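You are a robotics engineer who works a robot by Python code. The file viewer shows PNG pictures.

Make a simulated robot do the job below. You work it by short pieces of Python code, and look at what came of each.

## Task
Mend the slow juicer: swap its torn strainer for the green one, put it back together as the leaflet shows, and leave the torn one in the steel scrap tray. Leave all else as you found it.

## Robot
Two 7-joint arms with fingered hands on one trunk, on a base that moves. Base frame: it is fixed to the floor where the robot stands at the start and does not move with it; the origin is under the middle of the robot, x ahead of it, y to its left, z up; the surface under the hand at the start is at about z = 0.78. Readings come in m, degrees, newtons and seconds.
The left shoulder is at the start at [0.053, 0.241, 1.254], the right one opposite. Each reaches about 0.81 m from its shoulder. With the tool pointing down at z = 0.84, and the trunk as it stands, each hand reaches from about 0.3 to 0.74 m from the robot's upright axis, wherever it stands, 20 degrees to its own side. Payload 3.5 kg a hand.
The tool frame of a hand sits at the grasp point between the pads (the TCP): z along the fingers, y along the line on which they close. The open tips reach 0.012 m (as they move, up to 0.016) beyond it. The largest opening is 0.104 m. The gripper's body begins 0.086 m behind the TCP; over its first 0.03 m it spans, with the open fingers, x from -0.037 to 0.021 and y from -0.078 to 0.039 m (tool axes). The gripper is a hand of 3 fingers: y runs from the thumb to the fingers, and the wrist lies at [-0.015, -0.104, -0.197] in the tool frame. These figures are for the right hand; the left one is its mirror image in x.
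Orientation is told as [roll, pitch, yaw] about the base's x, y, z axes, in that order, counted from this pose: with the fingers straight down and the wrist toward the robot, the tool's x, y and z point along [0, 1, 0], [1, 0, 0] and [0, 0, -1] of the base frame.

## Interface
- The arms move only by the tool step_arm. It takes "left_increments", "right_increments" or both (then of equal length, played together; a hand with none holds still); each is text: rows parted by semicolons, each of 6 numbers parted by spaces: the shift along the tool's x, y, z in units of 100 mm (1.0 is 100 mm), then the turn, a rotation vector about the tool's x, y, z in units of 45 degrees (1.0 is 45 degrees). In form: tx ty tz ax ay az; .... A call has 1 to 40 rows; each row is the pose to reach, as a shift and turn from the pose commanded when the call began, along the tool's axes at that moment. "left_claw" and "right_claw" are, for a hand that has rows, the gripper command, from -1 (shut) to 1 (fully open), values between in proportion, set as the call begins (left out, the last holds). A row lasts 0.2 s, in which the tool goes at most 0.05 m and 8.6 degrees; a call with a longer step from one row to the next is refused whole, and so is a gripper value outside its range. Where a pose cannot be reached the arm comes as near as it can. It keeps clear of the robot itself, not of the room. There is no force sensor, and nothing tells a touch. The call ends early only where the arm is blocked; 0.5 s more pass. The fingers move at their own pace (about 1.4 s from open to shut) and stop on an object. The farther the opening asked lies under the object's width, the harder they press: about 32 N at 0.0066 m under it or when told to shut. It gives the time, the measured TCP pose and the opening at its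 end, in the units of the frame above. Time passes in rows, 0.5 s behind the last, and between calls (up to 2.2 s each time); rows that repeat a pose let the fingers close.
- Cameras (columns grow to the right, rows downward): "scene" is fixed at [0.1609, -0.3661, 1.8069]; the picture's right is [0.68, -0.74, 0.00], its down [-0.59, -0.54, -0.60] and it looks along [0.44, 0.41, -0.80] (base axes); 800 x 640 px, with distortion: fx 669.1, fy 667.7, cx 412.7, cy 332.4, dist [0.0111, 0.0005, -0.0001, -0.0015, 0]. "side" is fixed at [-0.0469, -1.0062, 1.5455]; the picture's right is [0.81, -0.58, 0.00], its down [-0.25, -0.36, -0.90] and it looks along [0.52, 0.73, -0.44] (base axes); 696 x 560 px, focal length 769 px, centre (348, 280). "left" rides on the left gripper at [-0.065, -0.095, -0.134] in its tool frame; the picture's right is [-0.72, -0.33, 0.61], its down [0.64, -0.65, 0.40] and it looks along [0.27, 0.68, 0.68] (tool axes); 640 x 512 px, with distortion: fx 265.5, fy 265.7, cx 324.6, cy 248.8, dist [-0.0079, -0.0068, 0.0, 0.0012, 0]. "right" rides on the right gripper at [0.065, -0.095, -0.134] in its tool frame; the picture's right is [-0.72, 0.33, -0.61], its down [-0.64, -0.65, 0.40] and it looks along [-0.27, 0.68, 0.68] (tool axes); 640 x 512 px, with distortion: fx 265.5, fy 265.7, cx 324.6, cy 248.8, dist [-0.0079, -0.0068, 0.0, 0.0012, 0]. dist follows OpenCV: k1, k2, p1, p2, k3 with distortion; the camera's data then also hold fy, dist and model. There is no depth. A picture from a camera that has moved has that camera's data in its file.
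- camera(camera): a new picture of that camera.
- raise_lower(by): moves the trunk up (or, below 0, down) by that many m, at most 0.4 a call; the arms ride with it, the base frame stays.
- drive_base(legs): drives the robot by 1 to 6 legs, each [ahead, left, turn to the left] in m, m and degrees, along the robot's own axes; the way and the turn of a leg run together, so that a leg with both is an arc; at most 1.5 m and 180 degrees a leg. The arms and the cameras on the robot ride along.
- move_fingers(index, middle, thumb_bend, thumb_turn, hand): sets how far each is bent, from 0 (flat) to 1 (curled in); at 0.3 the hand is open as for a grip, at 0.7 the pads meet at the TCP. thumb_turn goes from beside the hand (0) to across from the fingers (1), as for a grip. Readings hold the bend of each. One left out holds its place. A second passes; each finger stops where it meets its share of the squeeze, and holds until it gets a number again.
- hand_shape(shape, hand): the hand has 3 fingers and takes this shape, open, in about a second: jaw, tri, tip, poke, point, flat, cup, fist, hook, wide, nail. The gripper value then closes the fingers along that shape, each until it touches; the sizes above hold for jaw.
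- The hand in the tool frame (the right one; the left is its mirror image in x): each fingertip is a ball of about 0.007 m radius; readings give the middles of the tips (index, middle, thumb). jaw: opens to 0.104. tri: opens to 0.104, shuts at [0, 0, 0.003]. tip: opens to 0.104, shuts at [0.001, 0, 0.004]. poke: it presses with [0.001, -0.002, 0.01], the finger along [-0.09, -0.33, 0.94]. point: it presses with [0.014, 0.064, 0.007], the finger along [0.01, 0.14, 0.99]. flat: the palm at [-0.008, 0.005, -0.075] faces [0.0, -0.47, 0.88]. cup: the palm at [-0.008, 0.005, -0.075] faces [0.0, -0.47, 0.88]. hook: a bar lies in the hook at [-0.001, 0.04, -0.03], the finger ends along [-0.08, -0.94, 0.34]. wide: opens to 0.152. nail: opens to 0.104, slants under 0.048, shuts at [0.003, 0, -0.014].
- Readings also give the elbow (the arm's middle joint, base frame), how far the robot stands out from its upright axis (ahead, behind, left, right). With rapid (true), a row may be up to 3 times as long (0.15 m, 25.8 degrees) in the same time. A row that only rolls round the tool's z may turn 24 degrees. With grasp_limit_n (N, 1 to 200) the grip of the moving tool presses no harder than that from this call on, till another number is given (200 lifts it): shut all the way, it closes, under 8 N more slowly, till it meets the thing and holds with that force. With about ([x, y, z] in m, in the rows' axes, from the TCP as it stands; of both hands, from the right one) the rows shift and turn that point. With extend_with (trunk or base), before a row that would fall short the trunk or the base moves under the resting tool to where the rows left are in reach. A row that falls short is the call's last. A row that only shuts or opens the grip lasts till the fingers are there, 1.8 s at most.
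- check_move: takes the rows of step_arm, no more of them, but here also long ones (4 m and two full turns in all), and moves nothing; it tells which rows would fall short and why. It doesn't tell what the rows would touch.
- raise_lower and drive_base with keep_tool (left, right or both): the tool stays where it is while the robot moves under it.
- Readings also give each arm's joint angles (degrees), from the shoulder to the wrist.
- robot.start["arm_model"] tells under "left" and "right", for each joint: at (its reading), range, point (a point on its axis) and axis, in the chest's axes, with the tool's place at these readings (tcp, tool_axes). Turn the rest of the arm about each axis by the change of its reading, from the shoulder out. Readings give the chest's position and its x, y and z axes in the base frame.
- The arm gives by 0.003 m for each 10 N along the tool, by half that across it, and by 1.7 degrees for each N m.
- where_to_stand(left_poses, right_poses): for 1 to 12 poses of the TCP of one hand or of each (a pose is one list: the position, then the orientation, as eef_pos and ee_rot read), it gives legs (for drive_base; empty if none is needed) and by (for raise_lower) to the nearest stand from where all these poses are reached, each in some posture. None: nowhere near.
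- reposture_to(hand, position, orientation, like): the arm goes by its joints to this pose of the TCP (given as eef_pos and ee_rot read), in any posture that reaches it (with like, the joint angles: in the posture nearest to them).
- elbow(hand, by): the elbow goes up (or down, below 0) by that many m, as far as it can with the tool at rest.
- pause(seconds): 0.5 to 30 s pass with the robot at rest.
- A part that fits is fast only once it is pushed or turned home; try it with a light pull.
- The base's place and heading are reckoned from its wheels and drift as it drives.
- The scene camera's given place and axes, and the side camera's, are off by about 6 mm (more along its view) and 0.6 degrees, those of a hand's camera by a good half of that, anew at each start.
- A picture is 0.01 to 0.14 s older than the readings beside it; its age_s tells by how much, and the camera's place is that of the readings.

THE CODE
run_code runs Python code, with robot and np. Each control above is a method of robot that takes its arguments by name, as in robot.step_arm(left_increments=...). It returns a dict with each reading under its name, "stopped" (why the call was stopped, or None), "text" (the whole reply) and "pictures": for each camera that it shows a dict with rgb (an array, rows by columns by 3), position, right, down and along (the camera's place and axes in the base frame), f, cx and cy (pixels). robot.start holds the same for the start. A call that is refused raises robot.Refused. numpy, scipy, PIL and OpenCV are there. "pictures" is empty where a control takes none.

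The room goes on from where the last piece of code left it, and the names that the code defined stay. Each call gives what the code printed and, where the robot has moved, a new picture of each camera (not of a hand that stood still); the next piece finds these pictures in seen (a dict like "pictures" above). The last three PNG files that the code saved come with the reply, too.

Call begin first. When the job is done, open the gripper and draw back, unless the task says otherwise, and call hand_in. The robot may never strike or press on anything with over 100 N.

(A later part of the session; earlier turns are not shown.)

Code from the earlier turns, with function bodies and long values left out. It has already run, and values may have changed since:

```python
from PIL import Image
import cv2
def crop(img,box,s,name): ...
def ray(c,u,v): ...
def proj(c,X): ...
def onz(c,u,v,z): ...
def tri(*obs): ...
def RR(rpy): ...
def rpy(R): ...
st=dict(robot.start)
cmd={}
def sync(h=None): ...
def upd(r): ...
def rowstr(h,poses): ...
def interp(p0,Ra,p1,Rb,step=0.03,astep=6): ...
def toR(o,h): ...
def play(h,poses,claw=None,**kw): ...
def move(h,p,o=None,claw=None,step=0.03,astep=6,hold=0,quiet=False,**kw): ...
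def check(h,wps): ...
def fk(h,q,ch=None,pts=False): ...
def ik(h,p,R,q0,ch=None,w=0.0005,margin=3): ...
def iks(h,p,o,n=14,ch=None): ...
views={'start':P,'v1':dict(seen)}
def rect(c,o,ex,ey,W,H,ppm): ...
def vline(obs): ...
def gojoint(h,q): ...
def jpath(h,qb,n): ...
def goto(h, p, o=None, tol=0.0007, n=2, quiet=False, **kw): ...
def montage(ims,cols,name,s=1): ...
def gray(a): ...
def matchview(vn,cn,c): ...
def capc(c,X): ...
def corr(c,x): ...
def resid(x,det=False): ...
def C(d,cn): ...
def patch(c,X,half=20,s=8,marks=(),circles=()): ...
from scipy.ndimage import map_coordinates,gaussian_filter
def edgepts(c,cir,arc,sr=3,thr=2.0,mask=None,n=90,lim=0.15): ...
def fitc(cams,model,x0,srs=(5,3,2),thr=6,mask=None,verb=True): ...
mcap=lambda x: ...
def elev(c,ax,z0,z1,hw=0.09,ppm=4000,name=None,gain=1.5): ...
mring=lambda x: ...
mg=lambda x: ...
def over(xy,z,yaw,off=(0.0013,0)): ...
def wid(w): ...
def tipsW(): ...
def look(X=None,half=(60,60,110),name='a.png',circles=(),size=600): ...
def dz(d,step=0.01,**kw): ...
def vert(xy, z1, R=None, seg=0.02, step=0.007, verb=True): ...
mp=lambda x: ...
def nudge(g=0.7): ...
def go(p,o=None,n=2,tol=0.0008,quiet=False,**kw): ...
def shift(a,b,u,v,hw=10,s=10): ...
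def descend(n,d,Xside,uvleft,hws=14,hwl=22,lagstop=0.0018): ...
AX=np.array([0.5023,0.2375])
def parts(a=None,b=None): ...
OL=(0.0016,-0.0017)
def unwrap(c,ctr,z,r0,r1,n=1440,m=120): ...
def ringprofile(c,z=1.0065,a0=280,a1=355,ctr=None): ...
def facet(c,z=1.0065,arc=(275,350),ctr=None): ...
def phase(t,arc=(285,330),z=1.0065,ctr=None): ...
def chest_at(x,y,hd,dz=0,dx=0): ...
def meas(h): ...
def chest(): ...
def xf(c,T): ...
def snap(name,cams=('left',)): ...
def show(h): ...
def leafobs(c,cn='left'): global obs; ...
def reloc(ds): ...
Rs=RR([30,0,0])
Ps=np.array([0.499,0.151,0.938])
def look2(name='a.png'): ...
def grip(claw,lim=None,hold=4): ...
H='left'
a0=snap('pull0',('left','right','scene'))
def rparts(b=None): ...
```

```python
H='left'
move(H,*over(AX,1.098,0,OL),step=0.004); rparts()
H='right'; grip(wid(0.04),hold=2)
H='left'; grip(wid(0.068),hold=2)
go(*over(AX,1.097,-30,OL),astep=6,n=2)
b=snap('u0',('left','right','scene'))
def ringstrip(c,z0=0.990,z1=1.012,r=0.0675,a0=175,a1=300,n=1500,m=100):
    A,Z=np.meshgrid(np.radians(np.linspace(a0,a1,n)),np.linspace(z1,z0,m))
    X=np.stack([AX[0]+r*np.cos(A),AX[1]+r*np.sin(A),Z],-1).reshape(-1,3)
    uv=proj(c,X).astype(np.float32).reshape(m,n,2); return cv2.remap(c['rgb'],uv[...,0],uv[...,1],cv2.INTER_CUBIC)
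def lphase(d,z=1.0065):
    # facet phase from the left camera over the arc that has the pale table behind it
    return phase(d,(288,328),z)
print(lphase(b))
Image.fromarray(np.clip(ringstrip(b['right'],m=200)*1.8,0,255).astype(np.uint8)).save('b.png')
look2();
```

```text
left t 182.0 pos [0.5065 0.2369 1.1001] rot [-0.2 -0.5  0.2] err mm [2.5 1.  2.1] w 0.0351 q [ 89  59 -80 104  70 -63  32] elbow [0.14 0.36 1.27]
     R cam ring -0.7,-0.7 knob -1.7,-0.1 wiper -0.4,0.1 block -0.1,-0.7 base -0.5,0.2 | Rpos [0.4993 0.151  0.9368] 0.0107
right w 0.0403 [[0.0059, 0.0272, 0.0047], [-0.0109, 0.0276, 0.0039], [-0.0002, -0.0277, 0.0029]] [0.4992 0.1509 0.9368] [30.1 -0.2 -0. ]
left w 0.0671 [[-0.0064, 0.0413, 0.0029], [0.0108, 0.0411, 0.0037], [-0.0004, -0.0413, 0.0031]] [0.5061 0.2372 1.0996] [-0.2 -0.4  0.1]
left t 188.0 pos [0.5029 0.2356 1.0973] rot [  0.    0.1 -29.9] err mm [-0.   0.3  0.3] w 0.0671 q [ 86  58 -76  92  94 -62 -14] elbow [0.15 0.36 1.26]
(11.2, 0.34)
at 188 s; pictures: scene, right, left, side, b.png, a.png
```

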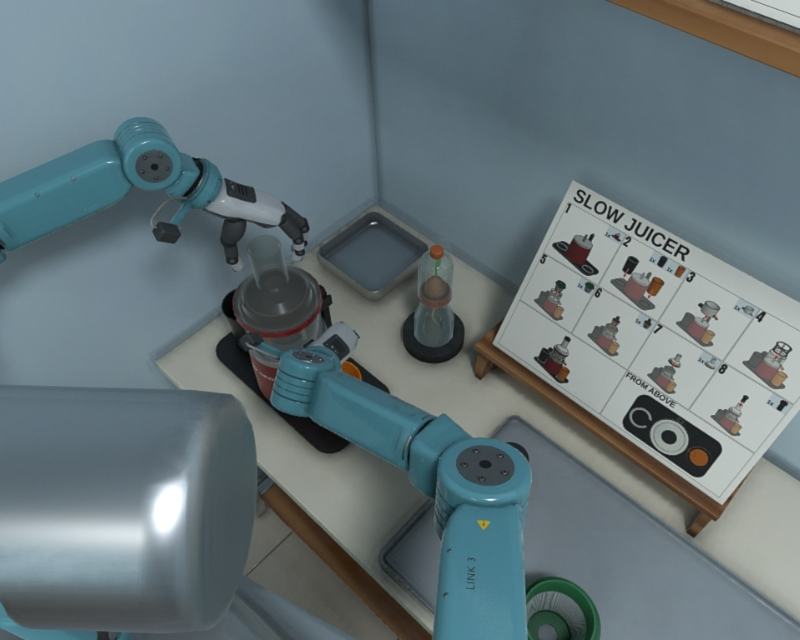

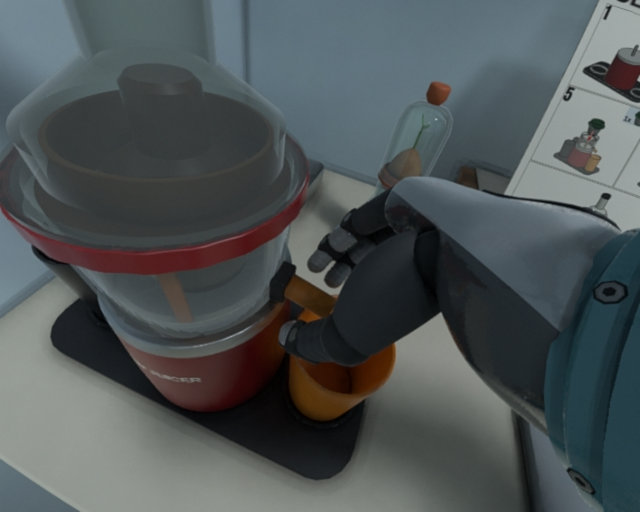

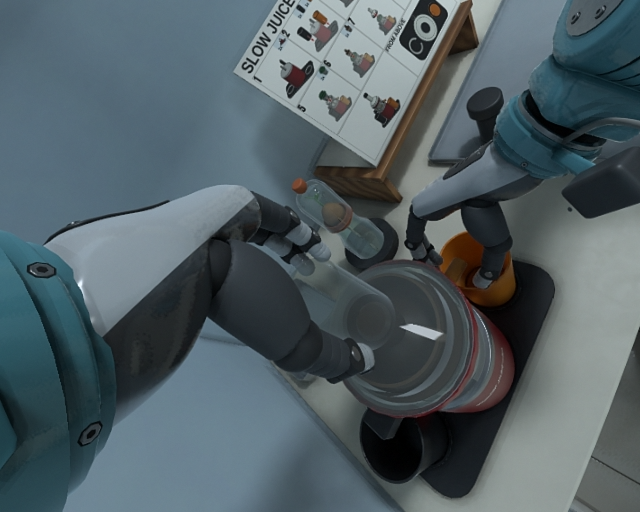

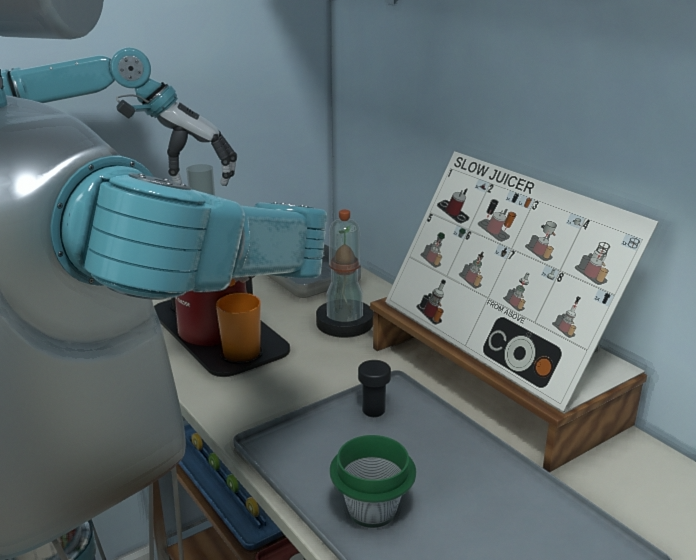

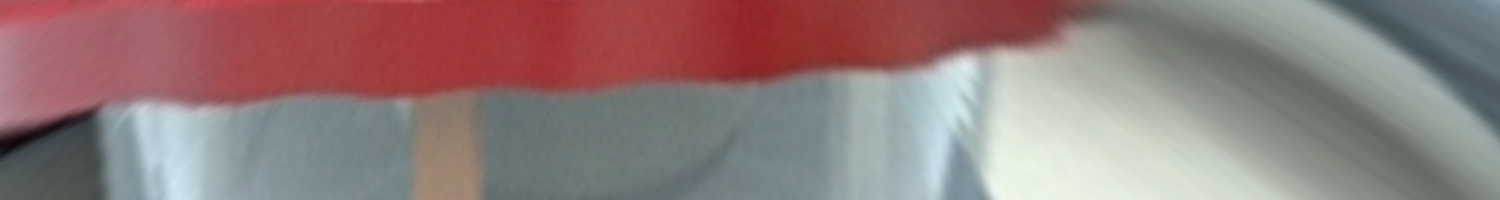

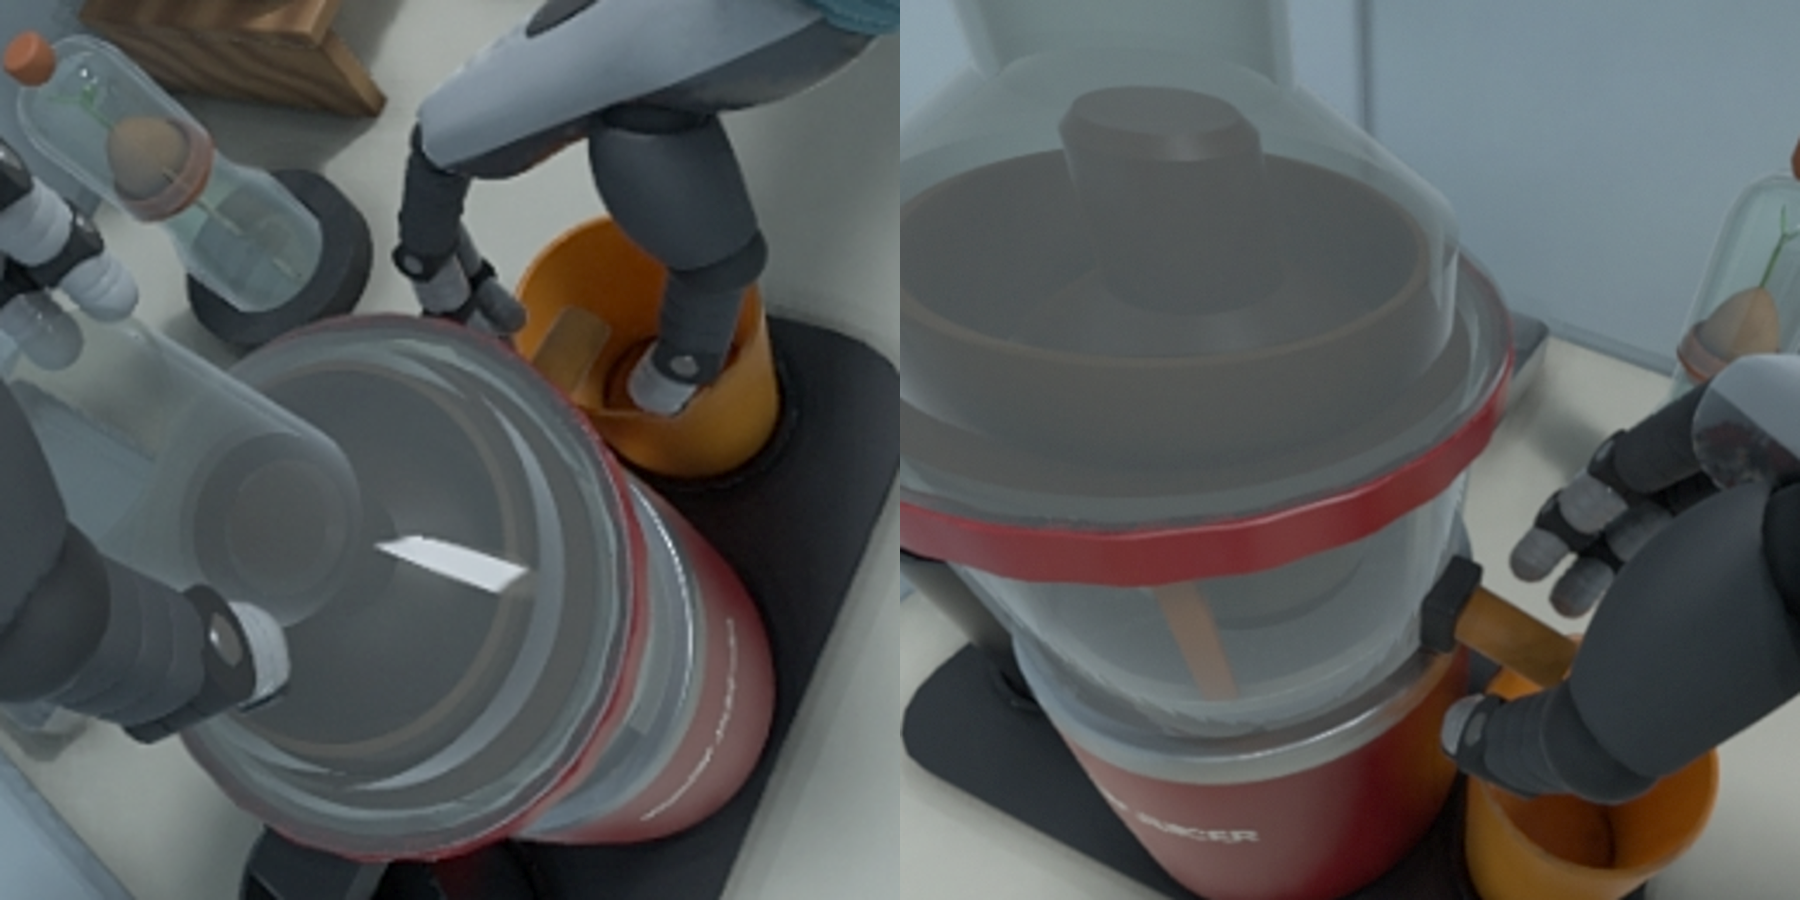

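```python
def rphase(d,a0=192,a1=248):
    n=560;m=300;z0,z1=0.990,1.020
    im=ringstrip(d['right'],z0,z1,0.0675,a0,a1,n,m).astype(float); red=gaussian_filter(im[...,0]-(im[...,1]+im[...,2])/2,(2,3))
    e=[]
    for i in range(n):
        col=red[:,i]; j=col[:220].argmax(); th=col[j]*0.5; k=j
        while k<m-1 and col[k]>th: k+=1
        e.append(k-1+(col[k-1]-th)/(col[k-1]-col[k]+1e-9))
    z=z1-np.array(e)*(z1-z0)/(m-1); A=np.linspace(a0,a1,n); t=(A-A.mean())/30
    M=np.c_[np.cos(np.radians(A*24)),np.sin(np.radians(A*24)),t*0+1,t,t*t]; c=np.linalg.lstsq(M,z,rcond=None)[0]
    return (np.degrees(np.arctan2(c[1],c[0]))/24)%15,np.hypot(c[0],c[1])*1000,c[2]
LID={'ang':0.0,'ph':rphase(b)[0]}; print(rphase(b),rphase(a0))
def track(exp=2.5):
    d=snap('tmp',('right',)); ph,am,z=rphase(d); dd=(ph-LID['ph']-exp+7.5)%15-7.5+exp; LID['ang']+=dd; LID['ph']=ph
    kn=shift(b0['right']['rgb'],d['right']['rgb'],160,80,30,20); bl=shift(b0['right']['rgb'],d['right']['rgb'],282,283,12,15)
    p,R=meas('left'); print('yaw %.1f lid %.1f amp %.2f ringz %.4f knob %s block %s tcpz %.4f thumbx %.4f'%(rpy(R)[2],LID['ang'],am,z,np.round(kn,1),np.round(bl,1),p[2],st['left_fingertips'][2][0])); return d
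b0=b
grip(-1,22); track(0)
for yaw in range(-25,41,5):
    r=move(H,*over(AX,1.097,yaw,OL),astep=2.5,quiet=True); track()
    if r['stopped']: break
look2();
```

```text
(np.float64(5.695259678249048), np.float64(0.34165301596834263), np.float64(1.0021394149371687)) (np.float64(4.972588815650615), np.float64(0.35342907187024847), np.float64(1.0006160567053162))
left w 0.0377 [[-0.0059, 0.025, 0.004], [0.0113, 0.0252, 0.0038], [-0.0004, -0.0303, 0.0027]] [0.5027 0.2352 1.0974] [  0.    0.  -29.9]
yaw -29.9 lid 0.1 amp 0.35 ringz 1.0022 knob [-0.1  0.1] block [-0.1 -0.2] tcpz 1.0974 thumbx -0.0004
yaw -25.2 lid 1.1 amp 0.33 ringz 1.0028 knob [ 0.2 -0.4] block [ 0.  -1.2] tcpz 1.0981 thumbx 0.0016
yaw -20.5 lid 0.7 amp 0.35 ringz 0.9998 knob [-0.1 -0.3] block [ 0.1 -1.8] tcpz 1.0969 thumbx 0.0038
yaw -15.6 lid 5.1 amp 0.42 ringz 0.9997 knob [-0.4 -0.8] block [ 0.  -1.3] tcpz 1.0972 thumbx 0.0012
yaw -10.8 lid 0.6 amp 0.35 ringz 1.0002 knob [-1.2 -0.8] block [ 0.  -1.3] tcpz 1.0978 thumbx -0.0026
yaw -5.1 lid 10.0 amp 0.31 ringz 1.0001 knob [ 0.1 -0.3] block [ 0.2 -0.9] tcpz 1.0972 thumbx -0.0040
yaw 0.2 lid 14.5 amp 0.34 ringz 1.0001 knob [-0.8 -0.5] block [-0.2 -1.4] tcpz 1.0974 thumbx -0.0016
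yaw 4.7 lid 16.6 amp 0.39 ringz 1.0006 knob [-2.2 -1.2] block [-0.1 -2. ] tcpz 1.0977 thumbx -0.0009
yaw 10.2 lid 19.9 amp 0.42 ringz 1.0012 knob [-3.4 -1.8] block [ 0.1 -2.5] tcpz 1.0985 thumbx -0.0010
yaw 15.1 lid 24.6 amp 0.28 ringz 1.0011 knob [-3.5 -2. ] block [-0.1 -2.4] tcpz 1.0988 thumbx 0.0015
yaw 20.1 lid 29.9 amp 0.36 ringz 1.0012 knob [-4.3 -1.5] block [ 0. -2.] tcpz 1.0990 thumbx 0.0015
yaw 24.9 lid 33.9 amp 0.44 ringz 1.0010 knob [-6.1 -2.6] block [-0.1 -3. ] tcpz 1.0997 thumbx 0.0015
yaw 29.9 lid 38.5 amp 0.27 ringz 1.0012 knob [-5.6 -3. ] block [-0.  -2.9] tcpz 1.0985 thumbx 0.0015
yaw 35.1 lid 44.4 amp 0.35 ringz 1.0013 knob [-5.4 -2.8] block [-0.2 -2.5] tcpz 1.0986 thumbx 0.0002
yaw 39.9 lid 49.7 amp 0.43 ringz 1.0012 knob [-4.5 -2.2] block [-0.2 -2.4] tcpz 1.0977 thumbx 0.0002
at 201 s; pictures: scene, left, side, a.png
```

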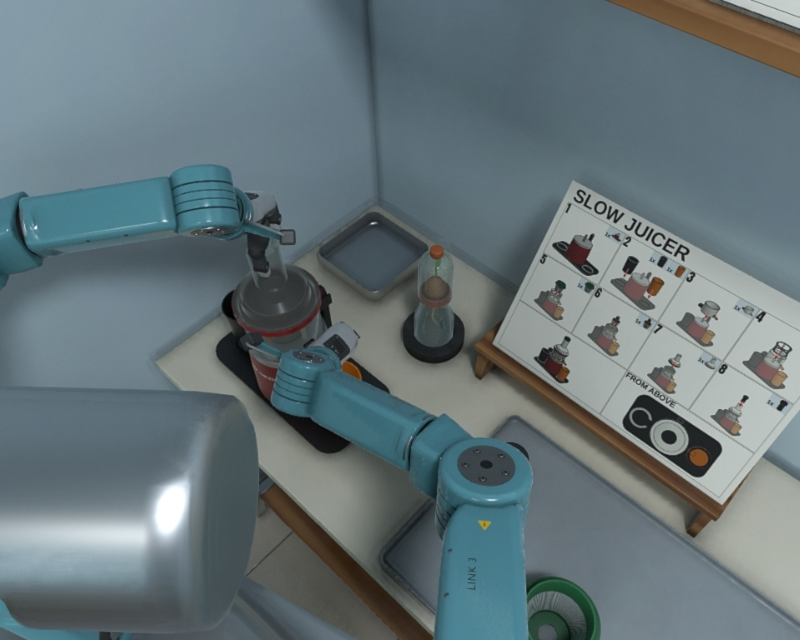

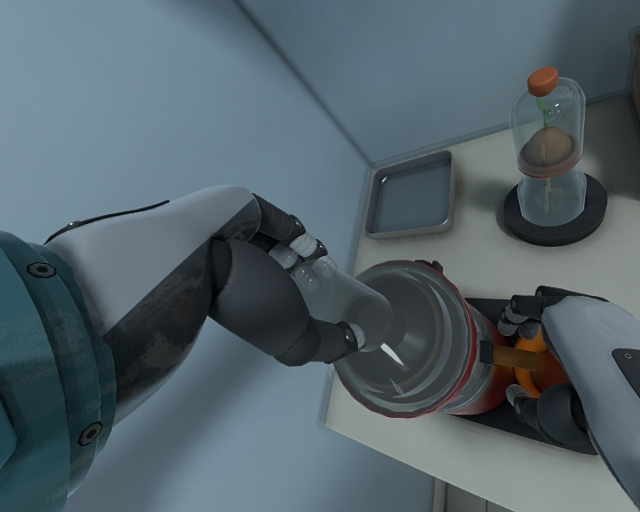

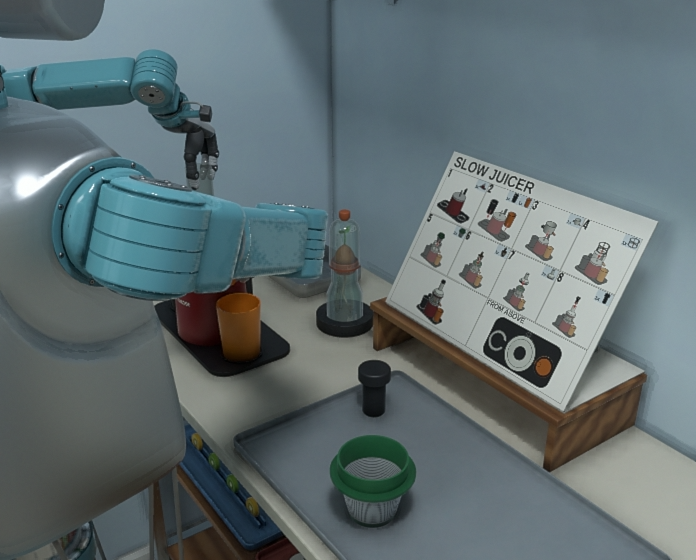

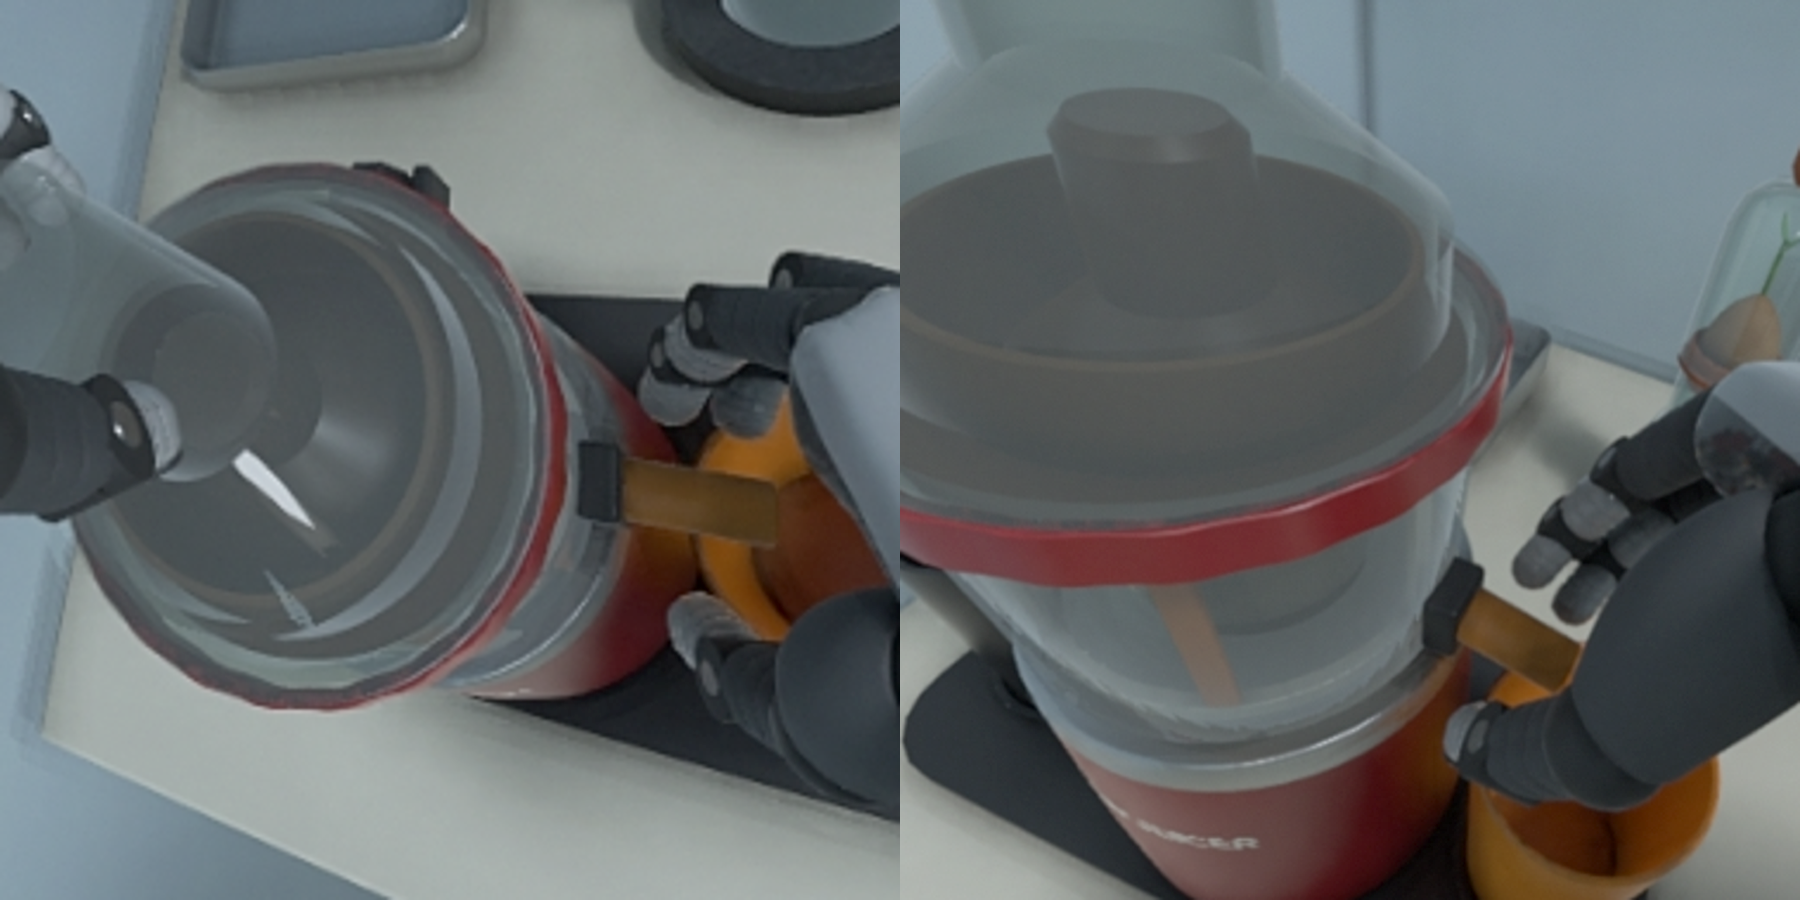

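```python
LID['ang']+=15
def trylift(yaw,z0=1.097,h=0.007):
    d0=snap('t0',('right',)); z_a=rphase(d0)[2]
    move(H,*over(AX,z0+h,yaw,OL),step=0.002,hold=1,quiet=True); d=snap('t1',('right',))
    bl=shift(d0['right']['rgb'],d['right']['rgb'],282,283,12,15); kn=shift(d0['right']['rgb'],d['right']['rgb'],160,80,30,20)
    print('  lift: tcpz %.4f ring rise %.1f mm, block'%(meas(H)[0][2],(rphase(d)[2]-z_a)*1000),np.round(bl,1),'knob',np.round(kn,1))
    free=bl[1]>-1.5
    if not free: move(H,*over(AX,z0,yaw,OL),step=0.002,quiet=True)
    return free
free=trylift(40); print('free',free)
if not free:
    grip(wid(0.068),hold=2); track(0)
    go(*over(AX,1.097,-30,OL),astep=7,n=2)
    grip(-1,16); track(0)
    for yaw in range(-25,1,5):
        r=move(H,*over(AX,1.097,yaw,OL),astep=2.5,quiet=True); track(4)
    free=trylift(0); print('free',free)
look2();
```

```text
lift: tcpz 1.1020 ring rise 0.6 mm, block [ 2.1 -1.5] knob [-2.5 -2.9]
free False
left w 0.069 [[-0.005, 0.0416, 0.0039], [0.0116, 0.0413, 0.0048], [0.0004, -0.0421, 0.0032]] [0.5038 0.2377 1.0982] [ 0.   0.1 40. ]
yaw 40.0 lid 65.6 amp 0.42 ringz 0.9992 knob [1.  0.7] block [0.1 0.9] tcpz 1.0982 thumbx 0.0004
left t 208.7 pos [0.5034 0.2353 1.0983] rot [ -0.4   0.1 -29.8] err mm [0.5 0.  1.3] w 0.069 q [ 88  58 -78  92  96 -61 -14] elbow [0.15 0.35 1.26]
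left w 0.0401 [[-0.0061, 0.0252, 0.0039], [0.0119, 0.0256, 0.0034], [-0.0003, -0.0307, 0.0027]] [0.5033 0.2353 1.098 ] [ -0.4   0.1 -29.8]
yaw -29.8 lid 65.7 amp 0.42 ringz 0.9991 knob [1.  0.6] block [0.1 1. ] tcpz 1.0980 thumbx -0.0003
yaw -25.3 lid 69.6 amp 0.33 ringz 0.9996 knob [2.6 0.7] block [ 1.9 -1.7] tcpz 1.0970 thumbx -0.0003
yaw -20.2 lid 74.9 amp 0.32 ringz 1.0013 knob [1.2 0.3] block [ 1.7 -2.2] tcpz 1.0971 thumbx -0.0003
yaw -15.2 lid 79.7 amp 0.43 ringz 1.0013 knob [1.8 0.6] block [ 1.2 -0.7] tcpz 1.0971 thumbx -0.0003
yaw -10.0 lid 84.4 amp 0.32 ringz 1.0015 knob [2.8 0.6] block [ 1.9 -1.9] tcpz 1.0970 thumbx 0.0004
yaw -5.1 lid 90.3 amp 0.33 ringz 1.0015 knob [1.6 0.7] block [ 1.2 -0.8] tcpz 1.0984 thumbx 0.0004
yaw -0.1 lid 94.9 amp 0.43 ringz 1.0017 knob [2.  0.7] block [ 1.3 -0.7] tcpz 1.0984 thumbx -0.0011
  lift: tcpz 1.1003 ring rise 1.0 mm, block [ 1.9 -1. ] knob [-2.9 -3.4]
free True
at 217 s; pictures: scene, left, side, a.png
```

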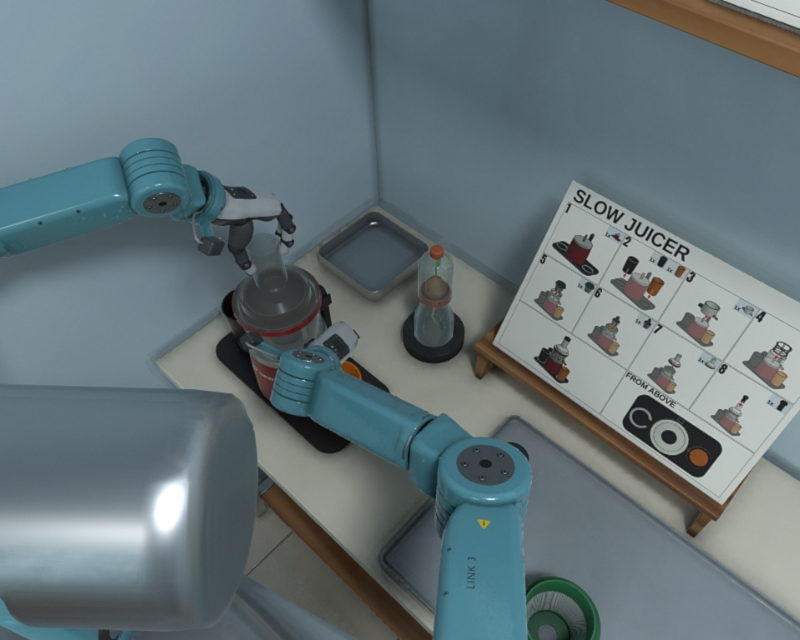

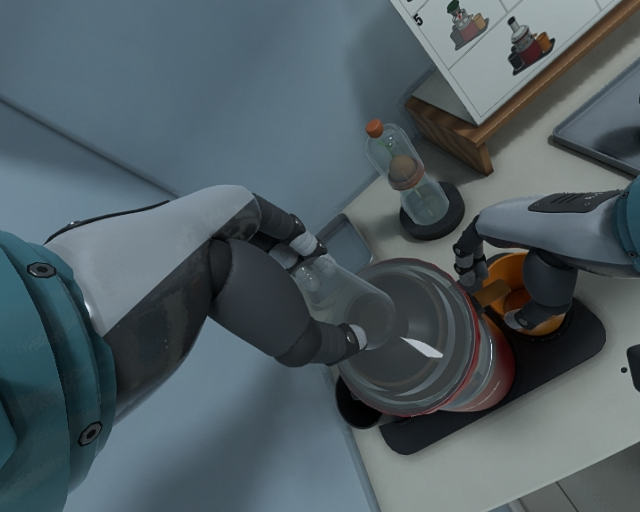

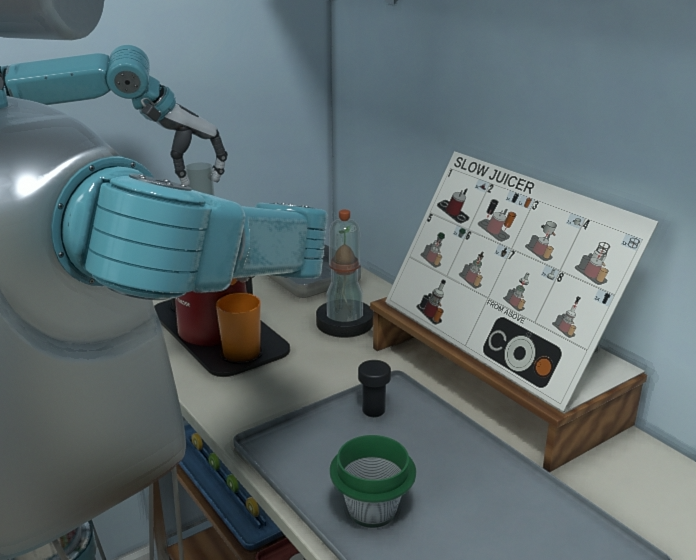

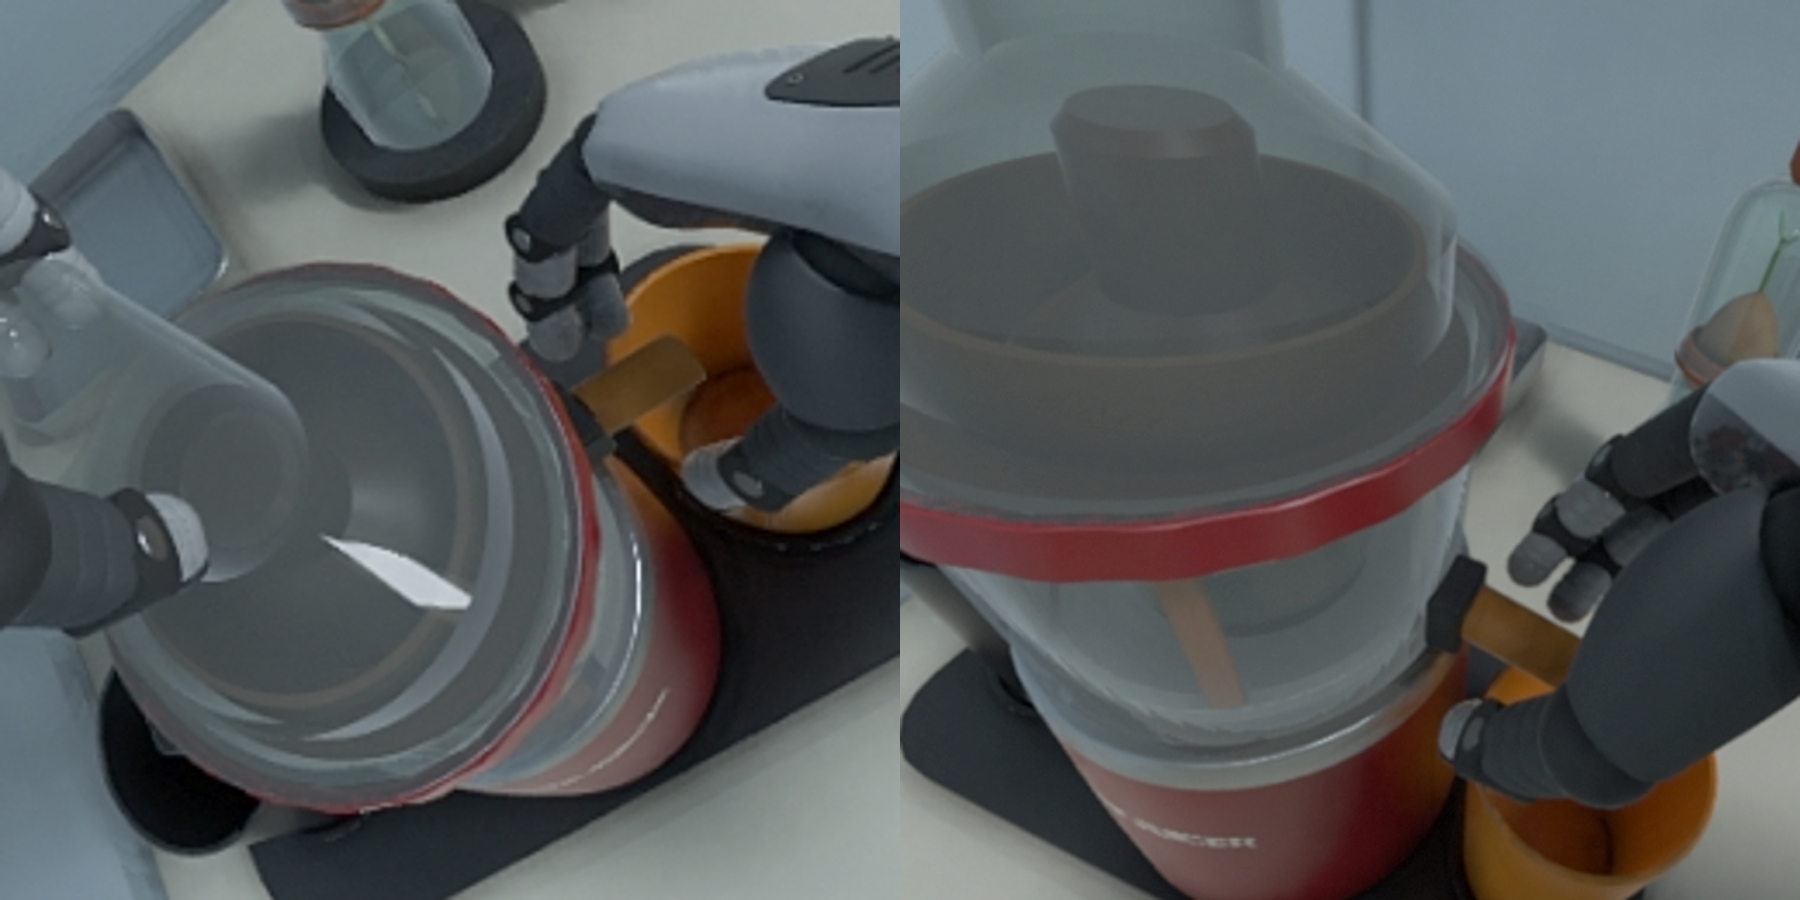

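```python
def trylift(yaw,z0=1.097,h=0.010):
    d0=snap('t0',('right',)); za=meas(H)[0][2]
    move(H,*over(AX,z0+h,yaw,OL),step=0.003,hold=1,quiet=True); d=snap('t1',('right',))
    bl=shift(d0['right']['rgb'],d['right']['rgb'],282,283,12,15); kn=shift(d0['right']['rgb'],d['right']['rgb'],160,80,30,20)
    print('  lift: tcp rise %.1f mm, block'%((meas(H)[0][2]-za)*1000),np.round(bl,1),'knob',np.round(kn,1))
    free=kn[1]>-2 and meas(H)[0][2]-za>0.006
    if not free: move(H,*over(AX,z0,yaw,OL),step=0.003,quiet=True)
    return free
def stroke(y0,y1,z0,dzdeg=0.00002):
    sg=np.sign(y1-y0)
    for yaw in np.arange(y0+5*sg,y1+sg,5*sg):
        r=move(H,*over(AX,z0+(yaw-y0)*dzdeg,yaw,OL),astep=2.5,quiet=True)
        d=snap('tmp',('right',)); ph=rphase(d)[0]; e=4*sg; LID['ang']+=(ph-LID['ph']-e+7.5)%15-7.5+e; LID['ph']=ph
        print('%d:%.0f'%(yaw,LID['ang']),end=' ')
        if r['stopped']: break
    print()
move(H,*over(AX,1.098,0,OL),step=0.003,quiet=True)
stroke(0,40,1.098)
for k in range(2):
    free=trylift(40,1.099)
    if free: break
    grip(wid(0.068),hold=2); track(0)
    go(*over(AX,1.099,-30,OL),astep=7,n=2)
    grip(-1,16); stroke(-30,40,1.099)
else: free=trylift(40,1.1)
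print('free',free,LID)
look2();
```

```text
5:99 10:104 15:108 20:114 25:118 30:123 35:128 40:134 
  lift: tcp rise 6.1 mm, block [ 2.9 -6.4] knob [ -2.2 -17.3]
left w 0.0686 [[-0.0054, 0.0404, 0.0042], [0.0107, 0.0407, 0.0038], [-0.0007, -0.0418, 0.0034]] [0.5035 0.2379 1.0994] [ 0.1  0.2 40. ]
yaw 40.0 lid 132.8 amp 0.35 ringz 1.0013 knob [1.  0.9] block [0.8 0.6] tcpz 1.0994 thumbx -0.0007
left t 231.5 pos [0.5038 0.2353 1.0984] rot [ -0.4   0.1 -29.7] err mm [ 0.9  0.  -0.6] w 0.0686 q [ 88  58 -78  92  96 -61 -14] elbow [0.15 0.36 1.26]
left w 0.0383 [[-0.0059, 0.0241, 0.0042], [0.0126, 0.0238, 0.0045], [-0.0001, -0.0323, 0.0027]] [0.5034 0.2354 1.0985] [  0.1  -0.1 -29.8]
-25:137 -20:141 -15:146 -10:151 -5:156 0:160 5:166 10:171 15:176 20:182 25:187 30:193 35:198 40:202 
  lift: tcp rise 6.5 mm, block [-0.1 -0.1] knob [-0.2  0. ]
free True {'ang': np.float64(202.11197337577374), 'ph': np.float64(12.807233054022776)}
at 247 s; pictures: scene, left, side, a.png
```

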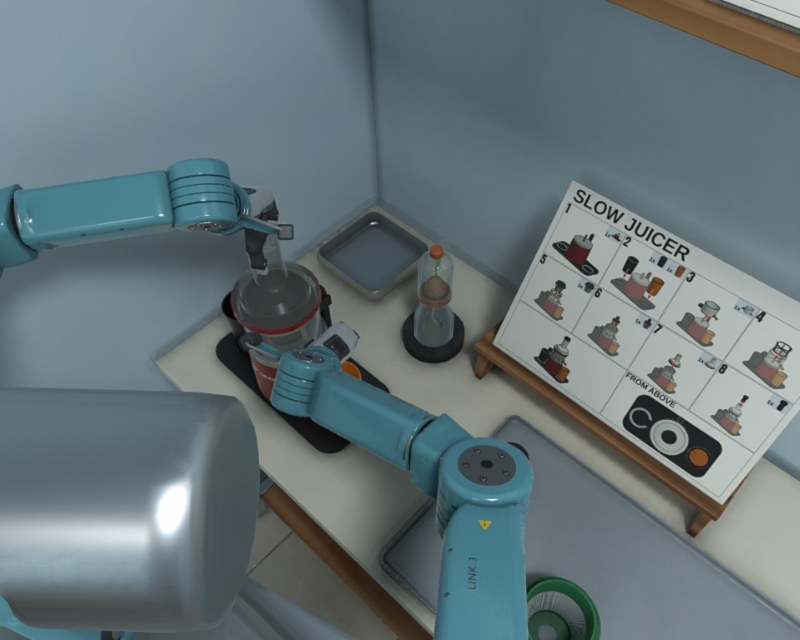

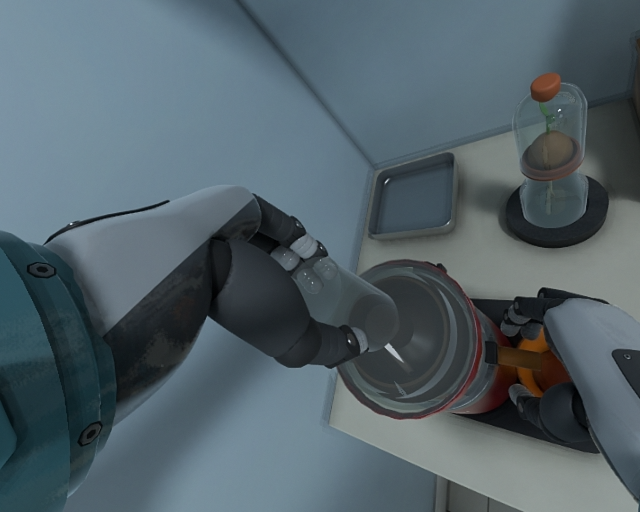

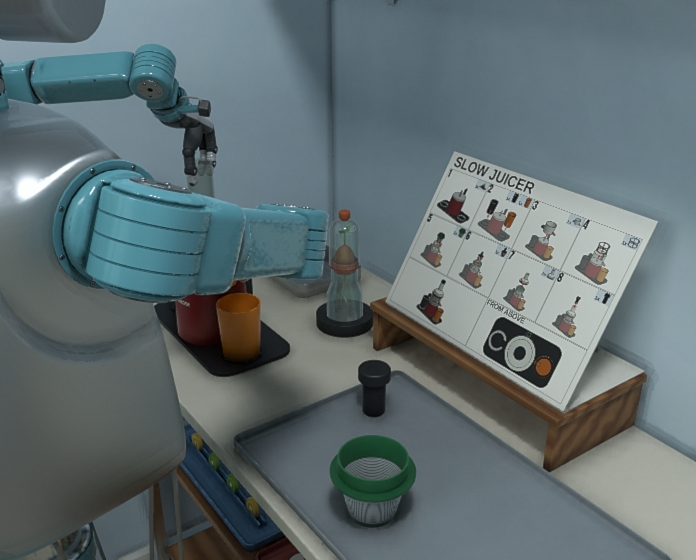

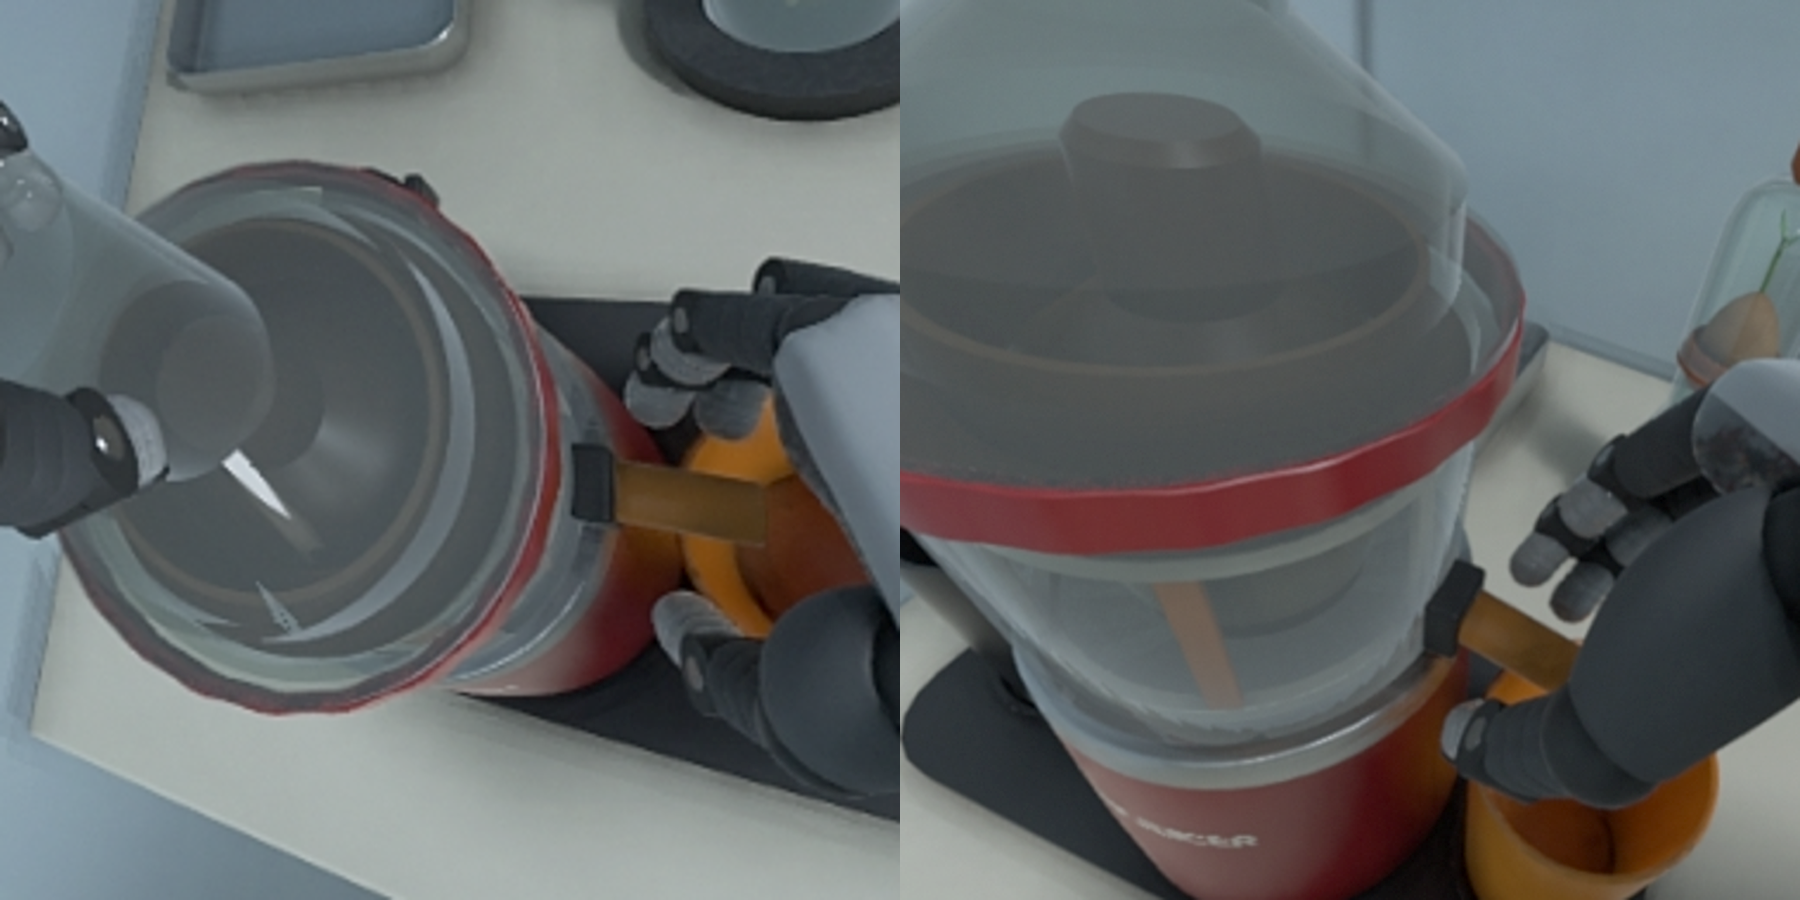

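```python
H='left'
go(*over(AX,1.13,40,OL),n=0,step=0.005)
d=snap('t1',('right',)); print(shift(views['t0']['right']['rgb'],d['right']['rgb'],282,283,12,15))
go(*over(AX,1.18,40,OL),n=0,step=0.01)
go(*over(AX,1.19,0,OL),n=1,astep=5)
d=snap('open_close',('left','right','scene'))
crop(d['right']['rgb'],(0,0,360,400),4,'b.png')
H='right'
go(Ps-Rs[:,2]*0.04,Rs,n=0,step=0.01); go(Ps-Rs[:,2]*0.11,Rs,n=0,step=0.02)
snap('open_close2',('right',))
go([0.52,-0.12,1.08],[10,0,10],n=0,step=0.04)
go([0.54,-0.45,1.08],[0,0,0],n=0,step=0.04)
go([0.52,-0.66,0.98],[0,0,-15],n=0,step=0.04)
H='left'
```

```text
left t 248.1 pos [0.5022 0.238  1.1295] rot [-0.2 -0.2 40. ] err mm [-2.4  0.6 -0.5] w 0.037 q [ 97  51 -84 107  57 -90  78] elbow [0.19 0.34 1.29]
[-0.0258  0.0434]
left t 249.6 pos [0.5037 0.2366 1.1795] rot [-0.1 -0.2 39.9] err mm [-0.9 -0.8 -0.5] w 0.037 q [101  49 -80 104  62 -95  74] elbow [0.19 0.33 1.3 ]
left t 252.0 pos [0.5035 0.2348 1.1898] rot [ 0.   0.3 -0.1] err mm [-0.5 -1.1 -0.2] w 0.0366 q [ 97  56 -74 100  78 -75  28] elbow [0.16 0.35 1.3 ]
right t 253.4 pos [0.5001 0.1314 0.9718] rot [30.1 -0.2 -0. ] err mm [ 1.1  0.4 -0.8] w 0.0405 q [  75   -6  -97   77 -154   68  -55] elbow [ 0.42 -0.25  1.18]
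right t 254.7 pos [0.4983 0.0961 1.0353] rot [30.1 -0.2 -0.1] err mm [-0.7  0.1  2. ] w 0.0405 q [  82    2  -93   93 -148   77  -56] elbow [ 0.45 -0.29  1.22]
right t 256.4 pos [ 0.5201 -0.1213  1.0808] rot [10.1 -0.2 10.1] err mm [ 0.1 -1.3  0.8] w 0.0405 q [  95   36  -93  124 -129   82  -80] elbow [ 0.46 -0.47  1.28]
right t 258.7 pos [ 0.5412 -0.4482  1.0766] rot [-0.1 -0.1  0.3] err mm [ 1.2  1.8 -3.4] w 0.0405 q [  93   95  -91  135 -124   69 -117] elbow [ 0.25 -0.68  1.29]
right t 260.4 pos [ 0.5246 -0.6569  0.9801] rot [  0.2  -0.1 -14.7] err mm [4.6 3.1 0.1] w 0.0405 q [  88  113 -107  112 -126   39 -130] elbow [ 0.16 -0.69  1.28]
at 260 s; pictures: scene, right, left, side, b.png
```

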